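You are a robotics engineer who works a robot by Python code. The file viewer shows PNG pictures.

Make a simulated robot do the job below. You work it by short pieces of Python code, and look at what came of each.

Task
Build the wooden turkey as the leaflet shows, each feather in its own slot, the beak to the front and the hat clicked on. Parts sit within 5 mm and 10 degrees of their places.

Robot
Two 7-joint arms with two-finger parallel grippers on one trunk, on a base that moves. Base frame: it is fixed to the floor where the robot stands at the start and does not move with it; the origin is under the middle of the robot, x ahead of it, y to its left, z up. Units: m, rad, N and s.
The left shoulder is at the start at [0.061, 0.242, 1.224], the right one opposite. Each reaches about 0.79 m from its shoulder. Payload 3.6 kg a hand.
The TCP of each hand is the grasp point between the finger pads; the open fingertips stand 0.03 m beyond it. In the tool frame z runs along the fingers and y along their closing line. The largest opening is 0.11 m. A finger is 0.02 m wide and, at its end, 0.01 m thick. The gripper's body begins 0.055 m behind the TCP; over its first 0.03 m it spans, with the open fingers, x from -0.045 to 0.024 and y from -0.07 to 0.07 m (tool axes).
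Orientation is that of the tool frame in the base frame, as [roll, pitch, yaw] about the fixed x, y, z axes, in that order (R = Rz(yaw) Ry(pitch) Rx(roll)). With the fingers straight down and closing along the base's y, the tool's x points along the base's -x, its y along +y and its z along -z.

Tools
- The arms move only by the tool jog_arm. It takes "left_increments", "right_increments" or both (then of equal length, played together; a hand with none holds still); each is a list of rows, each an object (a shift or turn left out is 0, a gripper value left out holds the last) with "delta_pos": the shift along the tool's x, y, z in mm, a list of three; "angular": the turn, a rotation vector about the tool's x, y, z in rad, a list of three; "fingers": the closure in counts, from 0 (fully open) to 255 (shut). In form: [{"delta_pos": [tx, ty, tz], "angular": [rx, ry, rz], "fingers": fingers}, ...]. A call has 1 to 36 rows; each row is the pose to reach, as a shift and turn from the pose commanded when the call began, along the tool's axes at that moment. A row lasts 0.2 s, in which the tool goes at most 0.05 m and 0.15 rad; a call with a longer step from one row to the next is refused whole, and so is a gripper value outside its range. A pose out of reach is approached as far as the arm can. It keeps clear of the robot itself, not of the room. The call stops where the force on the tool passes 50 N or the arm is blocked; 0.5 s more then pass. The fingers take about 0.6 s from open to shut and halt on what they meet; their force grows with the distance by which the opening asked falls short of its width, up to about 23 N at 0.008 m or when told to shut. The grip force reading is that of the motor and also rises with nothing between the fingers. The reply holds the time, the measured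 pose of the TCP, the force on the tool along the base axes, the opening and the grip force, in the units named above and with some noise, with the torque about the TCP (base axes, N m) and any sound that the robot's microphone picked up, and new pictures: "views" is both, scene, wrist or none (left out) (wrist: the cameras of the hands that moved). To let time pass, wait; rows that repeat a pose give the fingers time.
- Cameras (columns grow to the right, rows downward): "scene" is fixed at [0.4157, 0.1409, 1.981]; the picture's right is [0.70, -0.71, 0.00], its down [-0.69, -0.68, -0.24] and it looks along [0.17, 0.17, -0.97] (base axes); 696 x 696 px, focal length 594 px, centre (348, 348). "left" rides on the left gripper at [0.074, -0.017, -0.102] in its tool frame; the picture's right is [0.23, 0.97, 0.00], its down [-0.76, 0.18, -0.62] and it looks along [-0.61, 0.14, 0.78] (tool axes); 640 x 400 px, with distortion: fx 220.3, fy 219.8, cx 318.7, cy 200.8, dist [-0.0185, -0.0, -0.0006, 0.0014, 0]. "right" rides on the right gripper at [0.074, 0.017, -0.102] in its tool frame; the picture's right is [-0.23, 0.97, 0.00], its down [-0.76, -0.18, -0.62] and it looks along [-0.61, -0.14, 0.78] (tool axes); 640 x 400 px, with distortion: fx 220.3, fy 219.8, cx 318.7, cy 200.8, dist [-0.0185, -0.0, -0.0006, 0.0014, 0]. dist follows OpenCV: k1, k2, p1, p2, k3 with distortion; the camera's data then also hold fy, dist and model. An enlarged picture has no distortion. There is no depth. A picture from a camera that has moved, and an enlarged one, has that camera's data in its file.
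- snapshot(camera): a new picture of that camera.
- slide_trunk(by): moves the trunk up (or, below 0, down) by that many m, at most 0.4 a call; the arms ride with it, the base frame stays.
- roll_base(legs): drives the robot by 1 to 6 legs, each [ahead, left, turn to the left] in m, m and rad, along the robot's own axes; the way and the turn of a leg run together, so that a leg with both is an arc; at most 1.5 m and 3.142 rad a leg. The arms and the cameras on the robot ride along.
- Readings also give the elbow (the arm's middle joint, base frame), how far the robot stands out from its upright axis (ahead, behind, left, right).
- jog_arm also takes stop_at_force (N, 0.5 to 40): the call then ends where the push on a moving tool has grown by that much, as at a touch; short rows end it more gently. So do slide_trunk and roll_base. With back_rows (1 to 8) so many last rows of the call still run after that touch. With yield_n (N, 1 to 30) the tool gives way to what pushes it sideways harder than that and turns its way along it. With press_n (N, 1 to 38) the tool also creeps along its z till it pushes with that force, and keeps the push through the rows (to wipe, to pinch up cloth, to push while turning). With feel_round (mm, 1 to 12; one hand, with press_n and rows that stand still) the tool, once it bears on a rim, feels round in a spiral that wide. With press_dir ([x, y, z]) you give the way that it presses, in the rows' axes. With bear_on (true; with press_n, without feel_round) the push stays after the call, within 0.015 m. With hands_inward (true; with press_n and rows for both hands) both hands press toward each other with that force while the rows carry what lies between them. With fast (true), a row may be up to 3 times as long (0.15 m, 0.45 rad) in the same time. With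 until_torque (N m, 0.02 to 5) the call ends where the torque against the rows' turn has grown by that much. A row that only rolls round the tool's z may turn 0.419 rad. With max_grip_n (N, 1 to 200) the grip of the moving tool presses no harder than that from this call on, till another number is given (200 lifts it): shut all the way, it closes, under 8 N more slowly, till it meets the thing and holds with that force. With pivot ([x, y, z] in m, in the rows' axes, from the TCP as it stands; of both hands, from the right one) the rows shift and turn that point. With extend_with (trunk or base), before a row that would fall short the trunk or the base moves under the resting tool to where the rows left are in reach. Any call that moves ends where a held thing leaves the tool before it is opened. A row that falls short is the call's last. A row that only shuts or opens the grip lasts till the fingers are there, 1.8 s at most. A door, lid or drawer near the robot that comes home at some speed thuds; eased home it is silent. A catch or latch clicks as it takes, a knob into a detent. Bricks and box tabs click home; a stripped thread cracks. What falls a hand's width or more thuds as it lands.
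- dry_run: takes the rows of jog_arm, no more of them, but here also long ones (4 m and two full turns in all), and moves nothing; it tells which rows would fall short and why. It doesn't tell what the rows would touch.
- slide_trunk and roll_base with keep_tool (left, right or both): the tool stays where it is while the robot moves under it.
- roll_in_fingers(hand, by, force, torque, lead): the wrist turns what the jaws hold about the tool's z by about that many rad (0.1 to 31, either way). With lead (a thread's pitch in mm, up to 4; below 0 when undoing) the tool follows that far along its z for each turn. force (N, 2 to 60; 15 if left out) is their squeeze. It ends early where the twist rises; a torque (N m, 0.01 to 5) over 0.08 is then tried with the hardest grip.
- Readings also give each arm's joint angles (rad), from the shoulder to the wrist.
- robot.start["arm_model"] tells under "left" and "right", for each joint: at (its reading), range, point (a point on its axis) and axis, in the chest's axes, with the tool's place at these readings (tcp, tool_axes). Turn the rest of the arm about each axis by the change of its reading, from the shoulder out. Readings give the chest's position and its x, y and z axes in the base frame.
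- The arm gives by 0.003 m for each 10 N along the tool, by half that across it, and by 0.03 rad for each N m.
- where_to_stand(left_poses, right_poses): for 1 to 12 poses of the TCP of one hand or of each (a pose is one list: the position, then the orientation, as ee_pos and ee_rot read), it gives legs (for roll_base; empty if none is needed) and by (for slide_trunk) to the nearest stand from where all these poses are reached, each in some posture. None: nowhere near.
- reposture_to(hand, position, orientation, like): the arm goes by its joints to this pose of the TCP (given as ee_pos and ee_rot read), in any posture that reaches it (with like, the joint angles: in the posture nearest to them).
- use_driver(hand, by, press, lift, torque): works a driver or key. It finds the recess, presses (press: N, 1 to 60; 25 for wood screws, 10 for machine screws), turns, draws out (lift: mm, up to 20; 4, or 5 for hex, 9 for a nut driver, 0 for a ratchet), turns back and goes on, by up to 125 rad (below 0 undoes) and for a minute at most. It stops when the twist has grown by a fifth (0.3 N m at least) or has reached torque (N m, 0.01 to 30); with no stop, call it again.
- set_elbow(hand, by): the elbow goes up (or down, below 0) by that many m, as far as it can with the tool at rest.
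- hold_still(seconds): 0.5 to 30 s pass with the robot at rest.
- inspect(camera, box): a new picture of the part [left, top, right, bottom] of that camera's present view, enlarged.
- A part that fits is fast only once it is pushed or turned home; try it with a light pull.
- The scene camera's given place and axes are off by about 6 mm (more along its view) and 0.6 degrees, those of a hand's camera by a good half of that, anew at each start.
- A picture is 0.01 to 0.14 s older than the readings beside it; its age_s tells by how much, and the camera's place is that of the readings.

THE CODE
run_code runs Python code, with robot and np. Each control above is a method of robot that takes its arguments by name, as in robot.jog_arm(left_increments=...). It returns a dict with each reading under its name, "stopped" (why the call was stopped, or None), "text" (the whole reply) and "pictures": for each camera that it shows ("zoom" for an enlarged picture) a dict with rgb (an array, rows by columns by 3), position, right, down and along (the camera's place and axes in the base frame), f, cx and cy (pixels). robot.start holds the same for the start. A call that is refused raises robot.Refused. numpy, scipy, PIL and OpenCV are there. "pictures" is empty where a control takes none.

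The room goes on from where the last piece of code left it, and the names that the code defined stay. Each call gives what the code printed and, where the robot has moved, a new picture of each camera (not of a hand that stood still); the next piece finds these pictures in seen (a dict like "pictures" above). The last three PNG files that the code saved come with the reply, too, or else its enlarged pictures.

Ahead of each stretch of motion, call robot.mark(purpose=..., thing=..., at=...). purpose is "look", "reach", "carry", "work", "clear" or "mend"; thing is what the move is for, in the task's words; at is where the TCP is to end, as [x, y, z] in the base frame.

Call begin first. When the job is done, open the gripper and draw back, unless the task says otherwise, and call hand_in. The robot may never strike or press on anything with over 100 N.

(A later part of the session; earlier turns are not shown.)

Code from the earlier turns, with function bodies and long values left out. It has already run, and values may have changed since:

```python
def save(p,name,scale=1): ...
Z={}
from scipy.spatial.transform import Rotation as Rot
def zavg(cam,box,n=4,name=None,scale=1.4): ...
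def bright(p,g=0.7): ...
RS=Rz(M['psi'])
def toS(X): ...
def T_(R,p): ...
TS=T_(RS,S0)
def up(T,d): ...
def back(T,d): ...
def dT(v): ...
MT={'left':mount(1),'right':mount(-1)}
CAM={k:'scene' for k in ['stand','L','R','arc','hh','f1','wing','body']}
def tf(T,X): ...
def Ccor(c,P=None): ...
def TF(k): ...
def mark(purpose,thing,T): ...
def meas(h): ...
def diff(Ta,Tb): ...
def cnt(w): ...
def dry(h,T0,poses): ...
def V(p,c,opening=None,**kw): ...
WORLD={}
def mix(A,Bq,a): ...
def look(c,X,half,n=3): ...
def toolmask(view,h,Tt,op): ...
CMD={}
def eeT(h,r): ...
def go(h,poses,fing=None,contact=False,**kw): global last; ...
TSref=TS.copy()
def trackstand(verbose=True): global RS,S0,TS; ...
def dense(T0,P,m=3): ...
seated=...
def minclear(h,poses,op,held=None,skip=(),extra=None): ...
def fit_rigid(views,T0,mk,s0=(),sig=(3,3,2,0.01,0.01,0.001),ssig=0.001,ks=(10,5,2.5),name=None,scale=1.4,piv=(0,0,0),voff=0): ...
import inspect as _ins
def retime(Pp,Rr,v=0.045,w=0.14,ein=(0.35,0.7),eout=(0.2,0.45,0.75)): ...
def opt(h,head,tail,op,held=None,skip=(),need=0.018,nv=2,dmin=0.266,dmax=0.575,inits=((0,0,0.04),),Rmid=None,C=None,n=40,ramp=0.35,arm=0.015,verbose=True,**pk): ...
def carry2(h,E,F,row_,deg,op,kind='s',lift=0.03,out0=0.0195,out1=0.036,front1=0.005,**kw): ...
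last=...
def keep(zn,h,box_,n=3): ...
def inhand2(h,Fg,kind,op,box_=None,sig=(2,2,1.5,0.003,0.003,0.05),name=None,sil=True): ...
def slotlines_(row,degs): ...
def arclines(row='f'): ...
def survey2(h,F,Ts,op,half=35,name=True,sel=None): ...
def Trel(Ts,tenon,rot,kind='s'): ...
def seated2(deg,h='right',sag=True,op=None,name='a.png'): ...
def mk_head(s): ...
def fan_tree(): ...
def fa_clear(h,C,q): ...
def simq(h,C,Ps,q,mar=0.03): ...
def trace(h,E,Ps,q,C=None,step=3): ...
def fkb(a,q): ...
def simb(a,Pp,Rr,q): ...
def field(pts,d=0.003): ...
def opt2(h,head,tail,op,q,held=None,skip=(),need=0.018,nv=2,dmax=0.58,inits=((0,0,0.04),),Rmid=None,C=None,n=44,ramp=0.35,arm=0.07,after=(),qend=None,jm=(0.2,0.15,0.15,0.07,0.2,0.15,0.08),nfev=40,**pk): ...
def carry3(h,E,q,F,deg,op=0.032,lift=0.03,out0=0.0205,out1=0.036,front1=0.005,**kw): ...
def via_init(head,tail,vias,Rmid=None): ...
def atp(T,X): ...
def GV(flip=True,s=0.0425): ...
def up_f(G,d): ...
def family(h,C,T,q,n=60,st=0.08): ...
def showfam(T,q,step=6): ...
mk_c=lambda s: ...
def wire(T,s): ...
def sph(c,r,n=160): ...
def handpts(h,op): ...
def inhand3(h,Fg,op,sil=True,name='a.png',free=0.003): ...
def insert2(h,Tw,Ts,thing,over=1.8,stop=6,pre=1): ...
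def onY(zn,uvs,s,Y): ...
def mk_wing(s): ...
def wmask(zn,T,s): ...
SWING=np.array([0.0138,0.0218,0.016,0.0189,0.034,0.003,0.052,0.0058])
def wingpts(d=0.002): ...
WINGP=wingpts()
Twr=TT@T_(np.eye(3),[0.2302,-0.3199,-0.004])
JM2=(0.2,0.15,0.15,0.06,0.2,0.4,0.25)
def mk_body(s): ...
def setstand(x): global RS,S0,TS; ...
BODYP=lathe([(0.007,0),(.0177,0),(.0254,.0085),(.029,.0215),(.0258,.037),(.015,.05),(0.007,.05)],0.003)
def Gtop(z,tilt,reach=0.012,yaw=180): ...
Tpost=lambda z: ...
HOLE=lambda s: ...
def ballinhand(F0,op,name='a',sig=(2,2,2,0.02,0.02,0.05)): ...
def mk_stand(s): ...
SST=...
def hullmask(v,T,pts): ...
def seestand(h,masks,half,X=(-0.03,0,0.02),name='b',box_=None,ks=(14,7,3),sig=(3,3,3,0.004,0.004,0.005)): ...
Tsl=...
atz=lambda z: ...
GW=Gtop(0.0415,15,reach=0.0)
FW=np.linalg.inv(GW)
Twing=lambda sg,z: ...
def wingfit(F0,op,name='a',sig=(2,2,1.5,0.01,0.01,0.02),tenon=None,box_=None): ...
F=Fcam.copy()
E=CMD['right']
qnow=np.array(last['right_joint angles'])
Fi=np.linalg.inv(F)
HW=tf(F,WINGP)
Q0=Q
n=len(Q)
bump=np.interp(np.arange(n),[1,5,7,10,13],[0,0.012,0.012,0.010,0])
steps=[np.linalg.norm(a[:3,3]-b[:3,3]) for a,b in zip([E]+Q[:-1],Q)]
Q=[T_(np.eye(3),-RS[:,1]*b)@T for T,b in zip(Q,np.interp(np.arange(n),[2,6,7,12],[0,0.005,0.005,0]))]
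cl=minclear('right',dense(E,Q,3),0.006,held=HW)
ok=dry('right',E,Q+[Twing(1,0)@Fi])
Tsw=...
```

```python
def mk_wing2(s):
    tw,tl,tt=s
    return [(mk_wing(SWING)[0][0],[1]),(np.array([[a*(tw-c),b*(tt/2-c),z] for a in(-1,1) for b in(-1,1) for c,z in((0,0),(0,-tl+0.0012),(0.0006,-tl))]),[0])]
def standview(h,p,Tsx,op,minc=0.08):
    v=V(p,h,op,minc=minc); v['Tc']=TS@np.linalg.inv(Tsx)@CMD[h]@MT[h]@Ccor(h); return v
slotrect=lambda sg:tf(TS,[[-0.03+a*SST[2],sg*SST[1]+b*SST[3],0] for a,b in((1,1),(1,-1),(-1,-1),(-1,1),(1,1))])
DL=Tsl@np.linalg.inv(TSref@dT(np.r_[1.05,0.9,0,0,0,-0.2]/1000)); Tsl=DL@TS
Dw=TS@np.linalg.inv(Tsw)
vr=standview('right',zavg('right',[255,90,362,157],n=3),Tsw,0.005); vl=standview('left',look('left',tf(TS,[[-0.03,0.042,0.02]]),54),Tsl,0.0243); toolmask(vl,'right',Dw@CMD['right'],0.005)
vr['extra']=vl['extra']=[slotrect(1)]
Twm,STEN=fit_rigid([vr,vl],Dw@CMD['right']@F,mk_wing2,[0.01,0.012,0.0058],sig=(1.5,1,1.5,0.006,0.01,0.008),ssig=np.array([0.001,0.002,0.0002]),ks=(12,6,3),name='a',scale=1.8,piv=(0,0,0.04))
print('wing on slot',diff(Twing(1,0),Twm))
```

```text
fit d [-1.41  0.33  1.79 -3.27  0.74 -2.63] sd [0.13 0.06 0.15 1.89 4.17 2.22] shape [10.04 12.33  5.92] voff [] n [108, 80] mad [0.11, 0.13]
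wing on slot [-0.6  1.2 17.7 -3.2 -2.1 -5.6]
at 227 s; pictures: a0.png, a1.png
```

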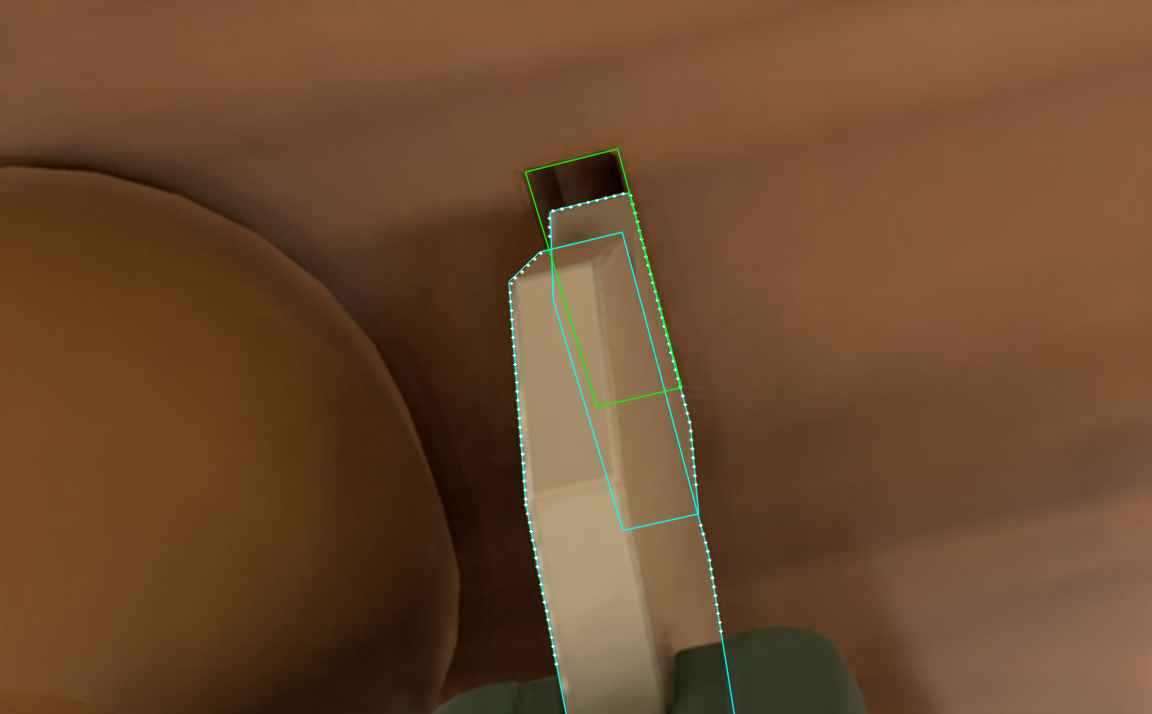

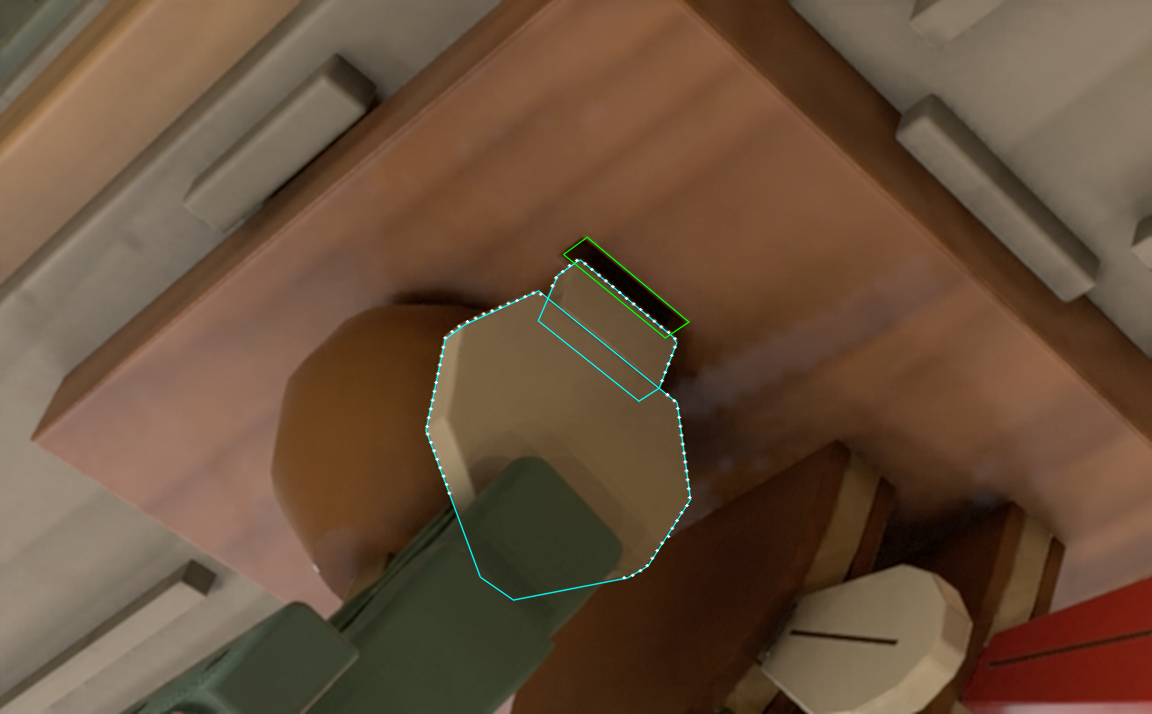

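```python
def place(Tm,Tgoal,zs,thing,stop=6,purpose='work'):
    E=CMD['right']; Fm=np.linalg.inv(E)@Tm; P=[up(Tgoal,z)@np.linalg.inv(Fm) for z in zs]; mark(purpose,thing,P[-1]); r=go('right',P,contact=True,stop_at_force=stop)
    print('   part on goal (reading)',diff(Tgoal,mix(eeT('right',r),meas('right'),0.5)@Fm),'force',(RS.T@np.array(r['right_contact_force'])).round(1)); return r,Fm
r,Fm=place(Twm,Twing(1,0),(0.0155,0.0132,0.0105,0.006,0.002,0,-0.0013),'wing')
save(bright(look('left',tf(TS,[[-0.03,0.042,0.025]]),54)),'a.png',1.8); save(bright(zavg('right',[225,85,405,197],n=2)),'b.png',1.8)
```

```text
t 229.0 stop None pos [0.4736, 0.3044, 0.9775] F [-0.9, -1.0, 2.4] Tq [-0.09, -0.01, 0.05] open 0.005 grip 22.6 q [1.468, 0.37, -1.539, 1.855, 1.836, -2.091, 2.662]
    ["right joints allow a turn about the tool's z of: [0.349, -5.934]"]
   F tool [ 0.5 -0.7 -2.6]
   reading - estimate: ee [ 0.1  0.7 -1.6  6.  -3.8 -3.6] cam [-1.   1.9 -1.1  5.  -4.1 -4. ] fk [ 0.5  1.  -2.   3.8 -3.  -4.1]
   part on goal (reading) [ 0.4  0.9  0.2 -6.3 -3.9  2.3] force [-1.2 -0.7  2.4]
at 229 s; pictures: scene, right, a.png, b.png
```

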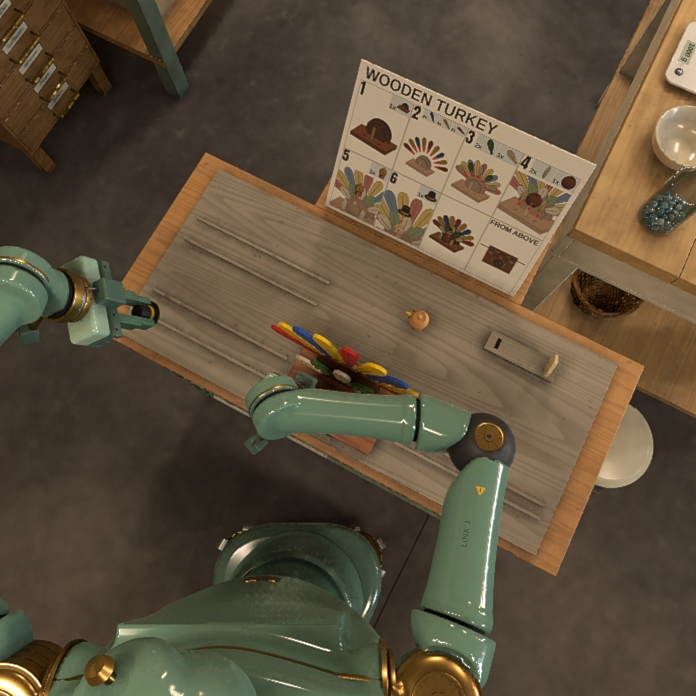

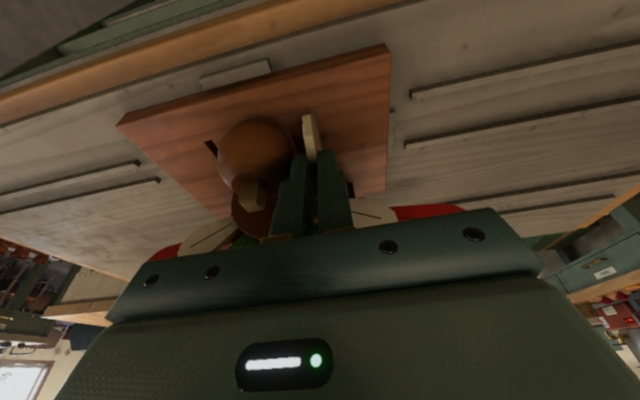

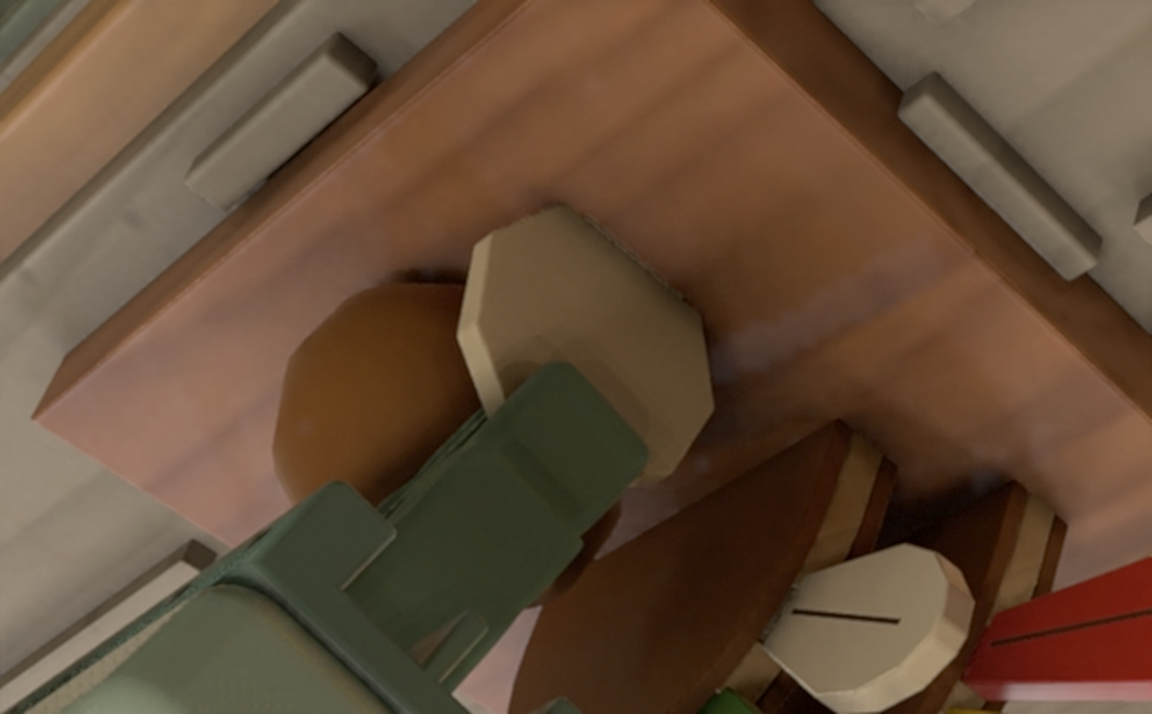

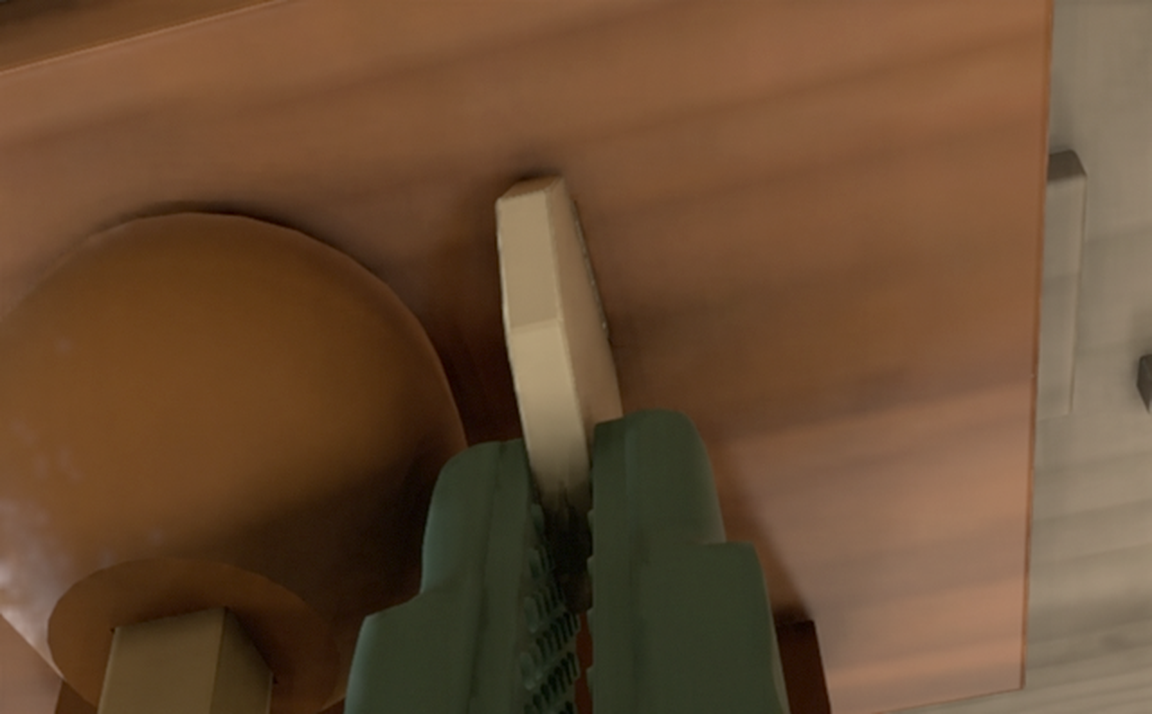

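```python
E=CMD['right'].copy(); P=[E,up(E,0.002),up(E,0.012),up(E,0.026),up(E,0.034)]
mark('clear','wing',P[-1]); r=go('right',P,{0:cnt(0.011)})
WORLD['inwl']=tf(Twing(1,0),WINGP[WINGP[:,2]>=0])
Tsw,v=seestand('right',[(Tpost(0),BODYP),(Twing(1,0),WINGP)],0,box_=[150,60,400,216],name=None)
vr=standview('right',zavg('right',[235,70,395,170],n=3),Tsw,0.011); vl=standview('left',look('left',tf(TS,[[-0.03,0.042,0.025]]),54),Tsl,0.0243); toolmask(vl,'right',CMD['right'],0.011)
Twm,_=fit_rigid([vr,vl],Twing(1,0),lambda s:mk_wing(SWING),(),sig=(1,0.7,1.5,0.04,0.02,0.02),ks=(14,6,3),name='a',scale=1.4); print('wing on slot',diff(Twing(1,0),Twm))
E=CMD['right']; qnow=np.array(last['right_joint angles']); Tg=T_(np.eye(3),RS@[0.0016,-0.0006,0.0008])@Twr@GW
P=opt2('right',[E,up(E,0.02)],[back(Tg,0.045),Tg],0.022,qnow,n=70,inits=[((-0.08,-0.05,0.01),(-0.05,-0.05,0.0))],jm=JM2,need=0.024,skip=['wr'])
qe=trace('right',E,P,qnow,step=2); cl=minclear('right',dense(E,P,3),0.022); print((cl*1000).round().astype(int).tolist()); ok=dry('right',E,P)
```

```text
t 230.7 stop None pos [0.4745, 0.3051, 1.0104] F [0.1, 0.7, -0.4] Tq [0.02, -0.01, -0.03] open 0.0111 grip 0.1 q [1.539, 0.379, -1.513, 1.878, 1.939, -2.129, 2.691]
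    ["right joints allow a turn about the tool's z of: [0.349, -5.934]"]
   F tool [-0.2  0.6  0.5]
   reading - estimate: ee [-0.3  0.9 -0.1 -1.4  3.4 -0.8] cam [-1.7  0.1 -0.6 -3.6  0.7 -1.9] fk [ 0.6  0.5 -1.3 -4.1  2.7 -2. ]
fit d [ 0.18 -1.96  0.51 -1.6  -0.01  0.64] sd [0.77 0.58 0.98 2.43 3.86 4.91] shape [] voff [] n [40] mad [0.17]
fit d [-1.1   0.18  1.37 -3.2  -2.82 -1.61] sd [0.18 0.06 0.1  1.96 6.55 2.64] shape [] voff [] n [109, 97] mad [0.28, 0.16]
wing on slot [-1.1  0.2  1.4 -3.2 -2.8 -1.6]
opt 21.1 rows 12.0 L 0.514 turn 0.02 wrist 0.304..0.482 short 0.0004 arm 0.140 margins [1.34 0.78 1.05 0.23 0.76 0.7  0.3 ] qend [ 1.25  1.23 -1.22  1.48  1.72 -1.56  1.21]
rows 14 err 0.0000 margin [1.34 0.81 1.05 0.24 0.76 0.7  0.3 ] arm axis to fan 0.154 max step 0.20
   [-0.035  0.033  0.112] [ 1.57  0.41 -1.51  1.91  1.98 -2.14  2.7 ] elbow [ 0.01 -0.24  0.28] fan 0.154
   [-0.024 -0.037  0.139] [ 1.62  0.64 -1.48  2.12  2.07 -2.16  2.68] elbow [ 0.01 -0.31  0.3 ] fan 0.185
   [-0.002 -0.122  0.156] [ 1.61  0.95 -1.4   2.27  2.11 -2.16  2.52] elbow [-0.01 -0.41  0.31] fan 0.206
   [ 0.05  -0.193  0.148] [ 1.49  1.19 -1.29  2.21  2.01 -2.06  2.16] elbow [-0.05 -0.48  0.3 ] fan 0.212
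   [ 0.117 -0.25   0.131] [ 1.38  1.3  -1.23  2.    1.89 -1.88  1.77] elbow [-0.07 -0.5   0.29] fan 0.225
   [ 0.187 -0.302  0.108] [ 1.31  1.3  -1.2   1.7   1.8  -1.72  1.41] elbow [-0.07 -0.5   0.29] fan 0.261
   [ 0.221 -0.321  0.072] [ 1.25  1.24 -1.2   1.5   1.73 -1.59  1.23] elbow [-0.06 -0.49  0.27] fan 0.266
   [ 0.224 -0.322  0.064] [ 1.24  1.23 -1.2   1.48  1.71 -1.56  1.21] elbow [-0.06 -0.49  0.27] fan 0.263
[14, 15, 18, 22, 26, 30, 28, 26, 24, 24, 23, 24, 29, 30, 29, 23, 23, 22, 24, 29, 30, 30, 30, 30, 30, 30, 30, 30, 30, 30, 30, 30, 30, 30, 25, 17, 12, 8, 8, 8, 8, 7]
dry 14 every row is in reach
at 231 s; pictures: scene, right, a0.png, a1.png
```

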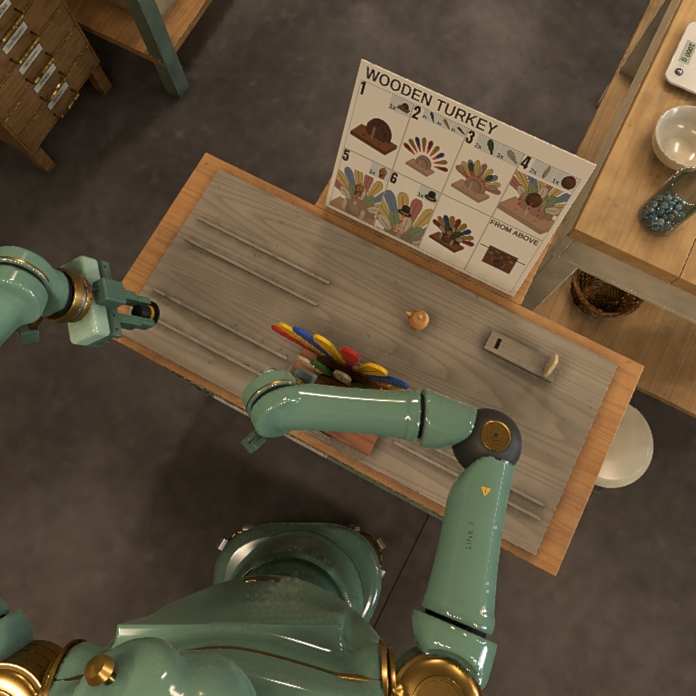

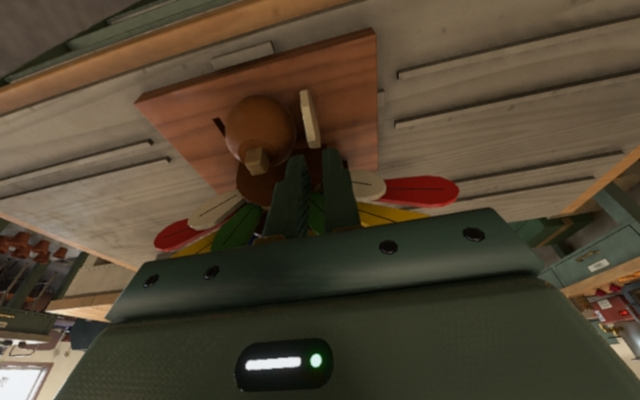

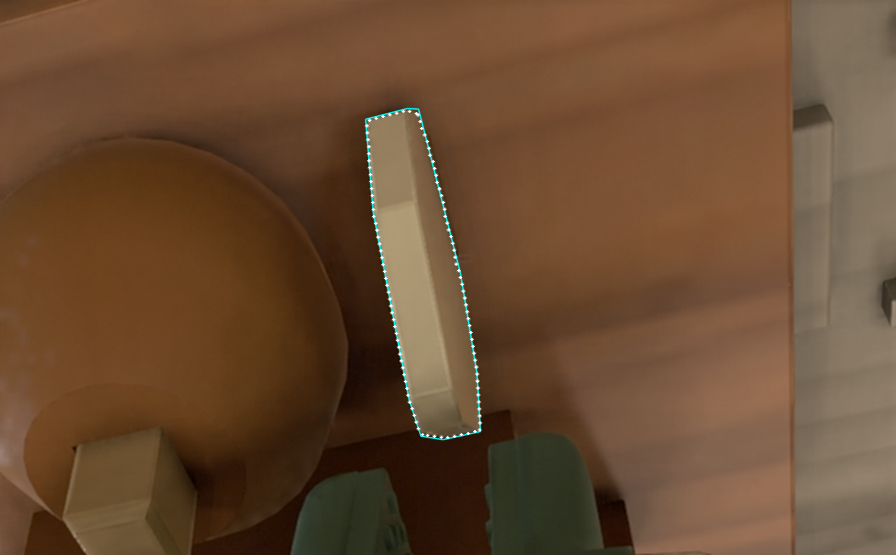

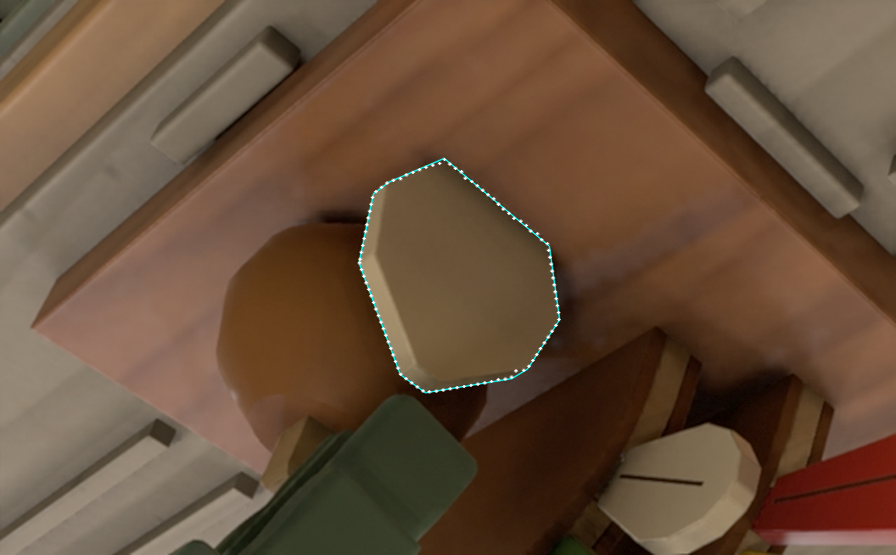

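```python
mark('reach','wing',Tg); r=go('right',P,{4:cnt(0.022)})
F0=wingfit(FW,0.022); print('to grasp',diff(CMD['right'],CMD['right']@F0@GW))
Z['st3']=look('scene',tf(TS,[[-0.03,0,0.015]]),40,n=4); CAM['st3']='scene'
def stand_scene(masks,name=None):
    p=look('scene',tf(TS,[[-0.03,0,0.015]]),40,n=4); v=V(p,'scene',minc=0.06); v['masks']=[hullmask(v,T,q) for T,q in masks]
    Tst,_=fit_rigid([v],TS,lambda s:mk_stand(SST),(),sig=(1,1,0.05,0.0005,0.0005,0.005),ks=(12,5,3),name=name,scale=1.3); d=diff(TSref,Tst); print('stand',d); return d
d=stand_scene([(Tpost(0),BODYP[BODYP[:,2]<0.03]*[1,1,1]),(Twing(1,0),WINGP)],'b')
trackstand()
```

```text
t 234.0 stop None pos [0.8293, 0.0321, 0.976] F [0.3, -0.7, -0.1] Tq [0.0, 0.03, 0.0] open 0.022 grip 0.1 q [1.255, 1.229, -1.223, 1.484, 1.719, -1.564, 1.21]
    ["right joints allow a turn about the tool's z of: [1.745, -4.189]"]
   F tool [-0.1 -0.8  0.1]
   reading - estimate: ee [ 0.6 -1.3 -1.4  2.6  1.9 -4.1] cam [-0.4 -0.1  0.6  3.3  2.7 -2.3] fk [ 0.9  0.5 -0.7  2.6  3.6 -3.9]
fit d [ 0.54  0.51 -0.69  4.25  2.82  4.53] sd [0.67 0.12 0.71 2.47 9.03 2.97] shape [] voff [] n [110] mad [0.24]
vs plan [ 0.4  0.7 -0.7  4.2  2.8  4.5]
to grasp [-0.4  0.4  0.8 -5.3  2.8 -3.3]
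fit d [ 0.02 -1.1  -0.   -0.   -0.    1.1 ] sd [0.22 0.15 0.05 0.5  0.5  4.76] shape [] voff [] n [53] mad [0.26]
stand [ 1.1 -0.1 -0.  -0.  -0.   1.1]
stand moved (mm,mm,mrad) [ 0.9  -0.18  3.12] n 5 mad 0.18
at 234 s; pictures: scene, right, a0.png, b0.png
```

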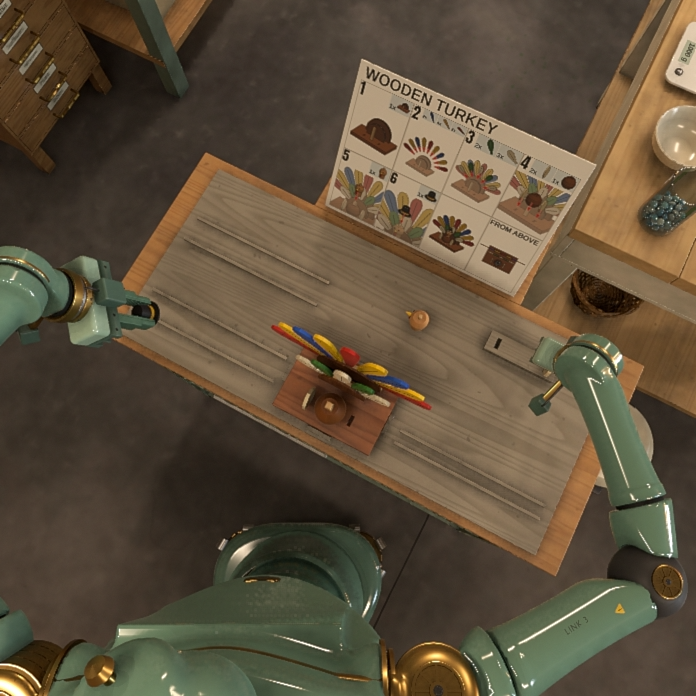

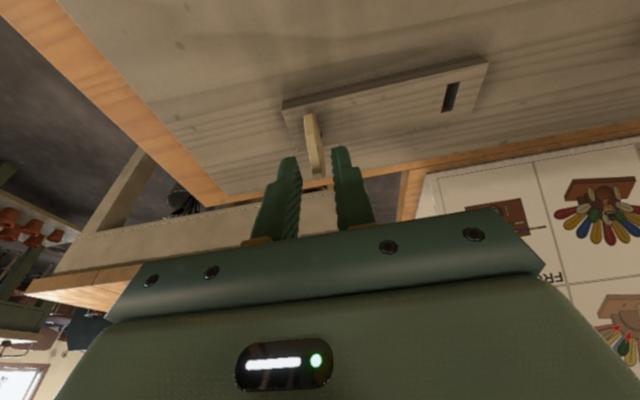

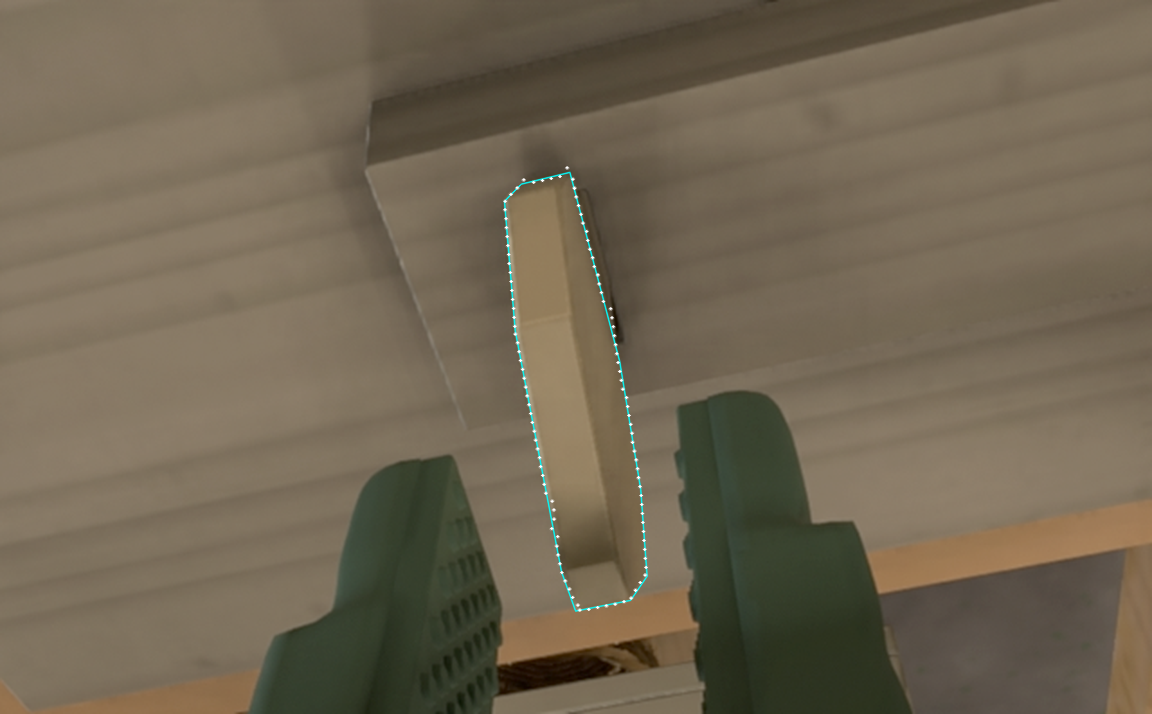

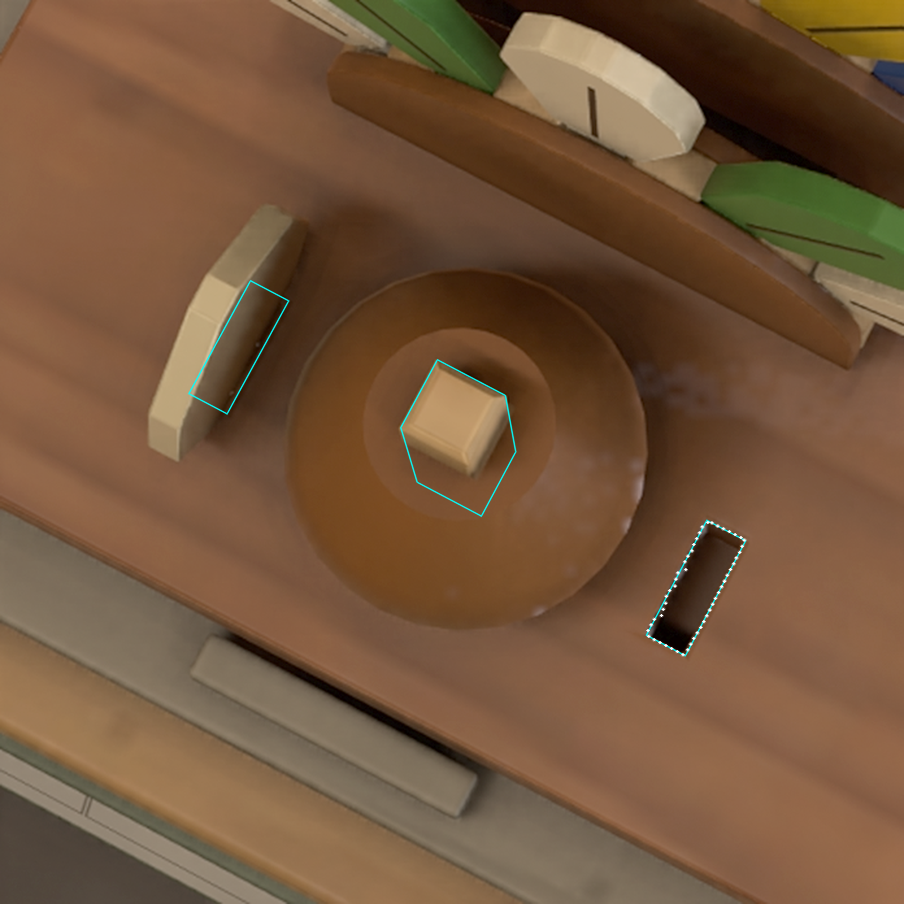

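```python
setstand([1.0,-0.15,2.0]); Tsl=DL@TS
Tw0=CMD['right']@F0
r=go('right',[CMD['right'].copy()],{0:255},contact=True); del WORLD['wr']
F=wingfit(F0,r['right_opening'],sig=(1,1,0.7,0.01,0.004,0.02))
E=CMD['right']; qnow=np.array(last['right_joint angles']); Fi=np.linalg.inv(F); HW=tf(F,WINGP)
Q=opt2('right',[E,up(E,0.012),up(E,0.04)],[Twing(-1,0.075)@Fi,Twing(-1,0.0175)@Fi],0.006,qnow,held=HW,nv=2,n=80,inits=[((-0.06,-0.06,0.0),(-0.09,-0.06,0.02))],jm=(0.2,0.15,0.15,0.06,0.2,0.4,0.15),need=0.028,ramp=0.12,after=[Twing(-1,0)@Fi],ein=(0.25,0.5,0.8))
trace('right',E,Q+[Twing(-1,0)@Fi],qnow,step=2); print([ (RS.T@(T[:3,3]-E[:3,3])*1000).round(1).tolist() for T in Q[:3]])
cl=minclear('right',dense(E,Q,3),0.006,held=HW); print((cl*1000).round().astype(int).tolist()); ok=dry('right',E,Q+[Twing(-1,0)@Fi])
```

```text
t 234.5 stop None pos [0.8298, 0.0343, 0.9755] F [0.1, 0.6, 0.4] Tq [0.01, 0.01, -0.01] open 0.0053 grip 23.2 q [1.253, 1.232, -1.222, 1.492, 1.712, -1.555, 1.213]
    ["right joints allow a turn about the tool's z of: [1.745, -4.189]"]
   F tool [-0.4  0.5 -0.3]
   reading - estimate: ee [-0.3  0.6 -0.6 -0.2 -3.1 -3.1] cam [ 0.3  1.1 -0.2 -1.4 -5.7 -5.1] fk [ 0.9  1.7 -1.2 -0.9 -3.7 -3.1]
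fit d [-0.13 -0.95 -0.02 -7.13  0.23  1.41] sd [0.41 0.17 0.65 3.93 3.93 5.78] shape [] voff [] n [61] mad [0.21]
vs plan [ 0.3 -0.6 -0.7 -2.9  3.   5.9]
opt 19.6 rows 10.9 L 0.465 turn 0.08 wrist 0.289..0.482 short 0.0014 arm 0.143 margins [1.39 1.04 1.05 0.17 0.83 0.71 0.28] qend [ 1.42  0.64 -1.51  2.15  1.82 -2.11  2.69]
rows 15 err 0.0000 margin [1.4  1.04 1.06 0.17 0.83 0.7  0.28] arm axis to fan 0.148 max step 0.19
   [ 0.223 -0.321  0.074] [ 1.27  1.23 -1.22  1.49  1.74 -1.59  1.22] elbow [-0.06 -0.49  0.27] fan 0.268
   [ 0.194 -0.301  0.104] [ 1.33  1.27 -1.22  1.65  1.79 -1.71  1.38] elbow [-0.07 -0.5   0.29] fan 0.260
   [ 0.125 -0.252  0.109] [ 1.35  1.29 -1.26  1.95  1.83 -1.82  1.72] elbow [-0.07 -0.5   0.29] fan 0.211
   [ 0.052 -0.209  0.106] [ 1.38  1.24 -1.31  2.2   1.86 -1.93  2.07] elbow [-0.06 -0.49  0.28] fan 0.183
   [-0.009 -0.153  0.109] [ 1.45  1.05 -1.4   2.34  1.94 -2.08  2.45] elbow [-0.03 -0.44  0.28] fan 0.184
   [-0.031 -0.073  0.127] [ 1.57  0.76 -1.47  2.24  2.04 -2.16  2.69] elbow [ 0.   -0.35  0.29] fan 0.188
   [-0.037 -0.042  0.094] [ 1.49  0.65 -1.5   2.17  1.91 -2.14  2.72] elbow [ 0.01 -0.32  0.27] fan 0.162
   [-0.037 -0.042  0.068] [ 1.42  0.64 -1.51  2.15  1.82 -2.11  2.69] elbow [ 0.   -0.32  0.25] fan 0.148
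[[0.0, -0.0, 10.6], [-2.3, 1.6, 30.9], [-28.8, 20.3, 40.0]]
[1, 0, 0, 5, 11, 18, 21, 24, 27, 30, 30, 30, 30, 30, 30, 30, 30, 30, 30, 30, 30, 30, 29, 25, 18, 17, 25, 29, 30, 23, 15, 15, 18, 19, 21, 18, 15, 12, 10, 10, 7, 5]
dry 15 every row is in reach
at 235 s; pictures: scene, right, a0.png
```

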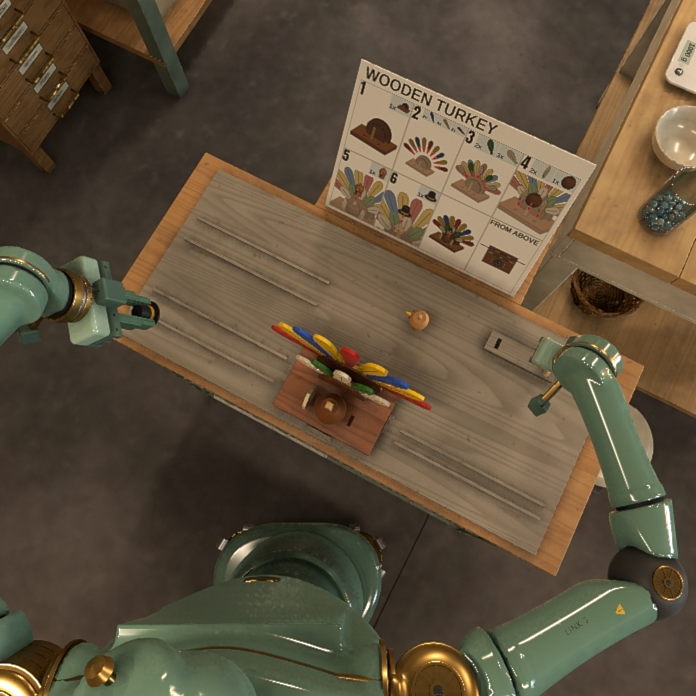

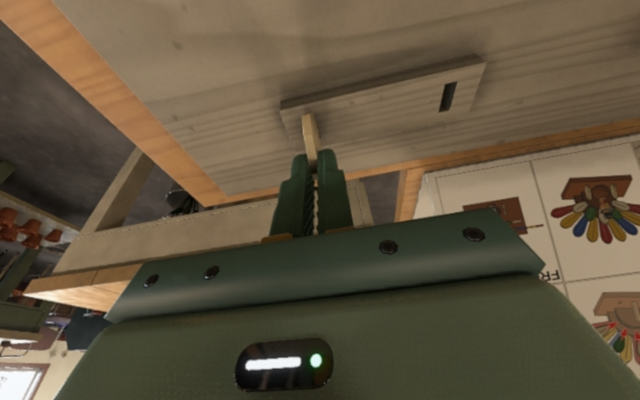

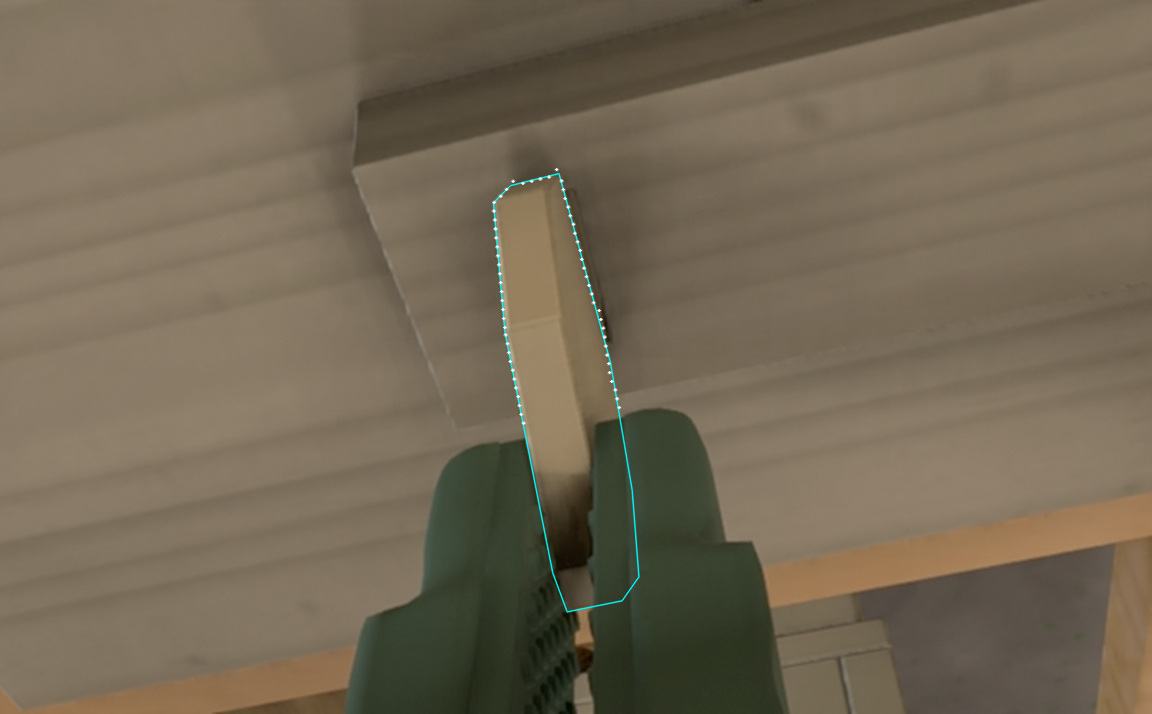

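```python
n=len(Q); Q0=Q
Q=[T_(np.eye(3),-RS[:,1]*a-RS[:,0]*b)@T for T,a,b in zip(Q0,np.interp(np.arange(n),[2,7,8,11],[0,0.005,0.005,0]),np.interp(np.arange(n),[3,8,10,12],[0,0.005,0.007,0]))]
cl=minclear('right',dense(E,Q,3),0.006,held=HW); print((cl*1000).round().astype(int).tolist(),np.round([np.linalg.norm(a[:3,3]-b[:3,3]) for a,b in zip([E]+Q[:-1],Q)],3)); ok=dry('right',E,Q+[Twing(-1,0)@Fi])
if ok and cl[12:-7].min()>0.017:
    mark('carry','wing',Q[-1]); r=go('right',Q)
    Tw=CMD['right']@F
    Tsw,v=seestand('right',[(Tpost(0),BODYP),(Tw,WINGP),(Twing(1,0),WINGP)],0,box_=[240,50,480,200]); print('wrist: wing on slot',diff(Tsw@T_(np.eye(3),[-0.03,-0.042,0]),Tw))
    save(bright(look('left',tf(TS,[[-0.03,-0.02,0.025]]),54)),'c.png',1.8)
```

```text
[1, 0, 0, 5, 11, 18, 21, 24, 27, 30, 30, 30, 30, 30, 30, 30, 30, 30, 30, 30, 30, 30, 30, 30, 24, 23, 30, 30, 30, 29, 22, 22, 25, 25, 26, 18, 14, 12, 10, 10, 7, 5] [0.011 0.02  0.034 0.042 0.043 0.043 0.043 0.043 0.043 0.044 0.044 0.032 0.019 0.008]
dry 15 every row is in reach
t 237.7 stop None pos [0.4986, 0.2245, 0.9985] F [-0.1, -0.6, -1.2] Tq [0.0, -0.01, 0.0] open 0.0053 grip 23.2 q [1.478, 0.644, -1.511, 2.159, 1.887, -2.119, 2.709]
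    ["right joints allow a turn about the tool's z of: [0.349, -5.934]"]
   F tool [ 0.6 -0.5  1.1]
   reading - estimate: ee [-1.4  1.1 -2.  -0.6  2.9  0.9] cam [-0.6  0.4  1.  -0.7  2.5  2.1] fk [-0.2  0.6 -1.4 -0.5  2.8  3.1]
fit d [ 0.09 -1.15 -0.2  -1.12 -0.75  0.96] sd [0.52 0.17 0.59 3.51 4.08 4.93] shape [] voff [] n [24] mad [0.13]
wrist: wing on slot [-0.   1.4 17.8  0.9  1.7 -1.3]
at 238 s; pictures: scene, right, b0.png, c.png
```

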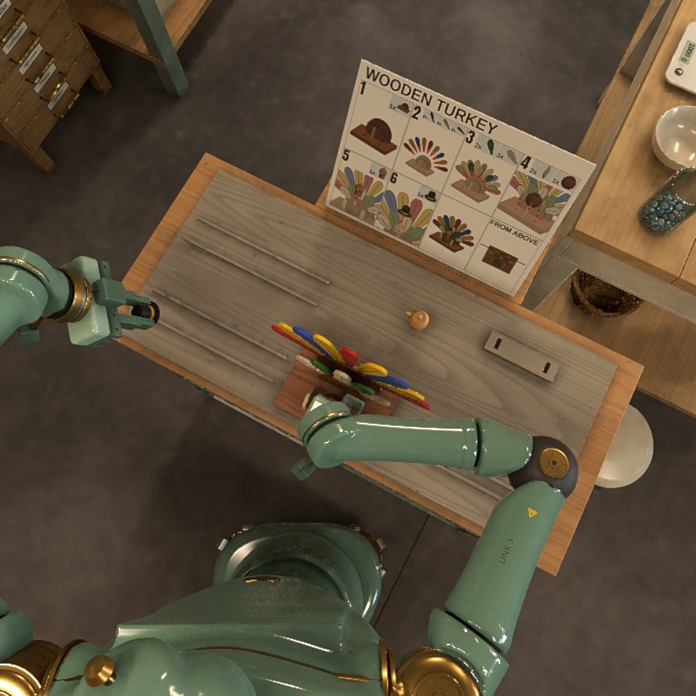

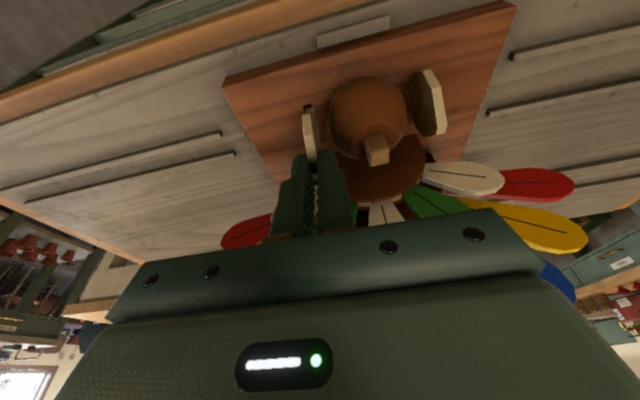

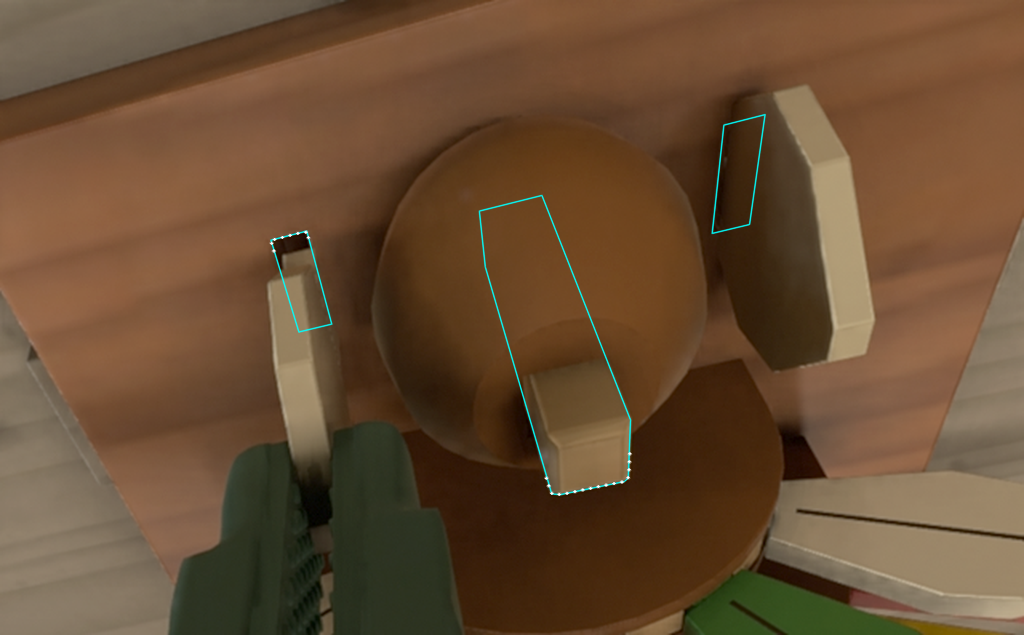

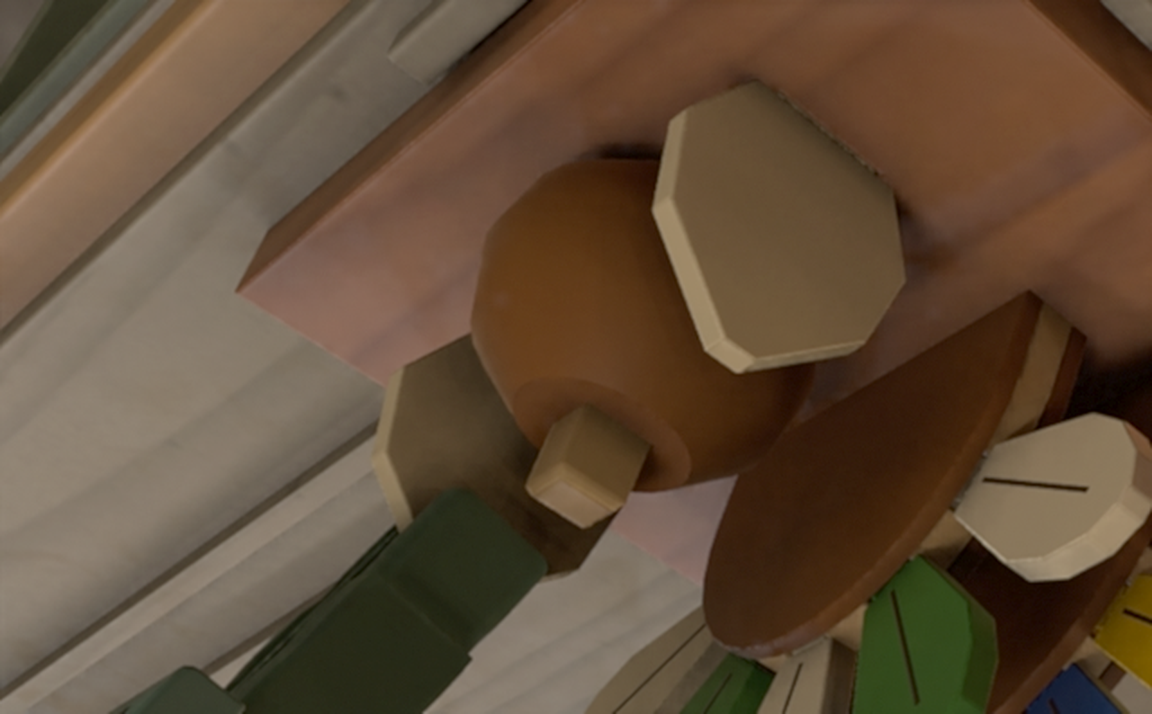

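```python
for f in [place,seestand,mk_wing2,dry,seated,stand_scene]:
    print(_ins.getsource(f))
print(STEN,SWING)
print(toS(Tsw) if False else diff)
```

```text
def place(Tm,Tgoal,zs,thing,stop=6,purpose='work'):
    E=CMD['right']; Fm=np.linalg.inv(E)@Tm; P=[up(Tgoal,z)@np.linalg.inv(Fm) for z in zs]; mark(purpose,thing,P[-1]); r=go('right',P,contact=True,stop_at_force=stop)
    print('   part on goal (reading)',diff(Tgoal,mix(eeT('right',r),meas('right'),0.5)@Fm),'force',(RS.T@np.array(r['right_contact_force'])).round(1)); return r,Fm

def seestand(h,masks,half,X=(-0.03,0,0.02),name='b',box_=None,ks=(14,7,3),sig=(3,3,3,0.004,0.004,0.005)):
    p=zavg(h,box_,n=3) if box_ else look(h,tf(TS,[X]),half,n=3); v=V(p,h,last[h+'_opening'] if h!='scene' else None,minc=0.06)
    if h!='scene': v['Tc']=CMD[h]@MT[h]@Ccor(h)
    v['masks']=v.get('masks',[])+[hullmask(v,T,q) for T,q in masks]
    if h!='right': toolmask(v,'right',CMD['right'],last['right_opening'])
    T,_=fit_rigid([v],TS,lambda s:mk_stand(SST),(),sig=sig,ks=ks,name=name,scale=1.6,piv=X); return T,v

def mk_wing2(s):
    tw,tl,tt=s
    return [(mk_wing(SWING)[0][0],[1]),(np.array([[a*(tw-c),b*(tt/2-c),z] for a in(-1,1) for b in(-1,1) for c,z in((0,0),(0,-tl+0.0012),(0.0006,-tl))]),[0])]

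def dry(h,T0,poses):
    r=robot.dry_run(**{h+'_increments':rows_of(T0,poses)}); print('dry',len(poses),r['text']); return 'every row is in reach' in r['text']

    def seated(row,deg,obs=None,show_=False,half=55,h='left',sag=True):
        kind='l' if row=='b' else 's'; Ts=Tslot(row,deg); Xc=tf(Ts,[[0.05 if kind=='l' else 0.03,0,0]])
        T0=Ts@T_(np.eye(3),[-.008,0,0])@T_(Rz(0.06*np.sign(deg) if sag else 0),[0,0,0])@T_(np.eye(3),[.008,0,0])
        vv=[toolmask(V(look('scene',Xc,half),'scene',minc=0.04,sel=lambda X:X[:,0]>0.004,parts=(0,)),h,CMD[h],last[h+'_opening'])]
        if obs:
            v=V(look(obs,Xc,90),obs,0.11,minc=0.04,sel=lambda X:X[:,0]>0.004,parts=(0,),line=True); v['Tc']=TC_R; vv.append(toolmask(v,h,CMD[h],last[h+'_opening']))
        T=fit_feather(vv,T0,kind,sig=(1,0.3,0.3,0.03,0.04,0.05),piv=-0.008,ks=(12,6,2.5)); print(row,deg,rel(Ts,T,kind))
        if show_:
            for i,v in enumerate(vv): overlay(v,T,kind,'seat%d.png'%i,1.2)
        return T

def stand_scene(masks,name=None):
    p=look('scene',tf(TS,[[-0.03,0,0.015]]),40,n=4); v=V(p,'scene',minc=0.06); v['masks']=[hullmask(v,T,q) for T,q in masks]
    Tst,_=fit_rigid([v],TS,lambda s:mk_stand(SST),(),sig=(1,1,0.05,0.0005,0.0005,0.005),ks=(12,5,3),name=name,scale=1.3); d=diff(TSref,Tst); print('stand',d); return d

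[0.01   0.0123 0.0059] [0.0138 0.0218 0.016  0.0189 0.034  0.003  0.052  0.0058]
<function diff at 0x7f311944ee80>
at 238 s; pictures: none, as the robot has not moved
```

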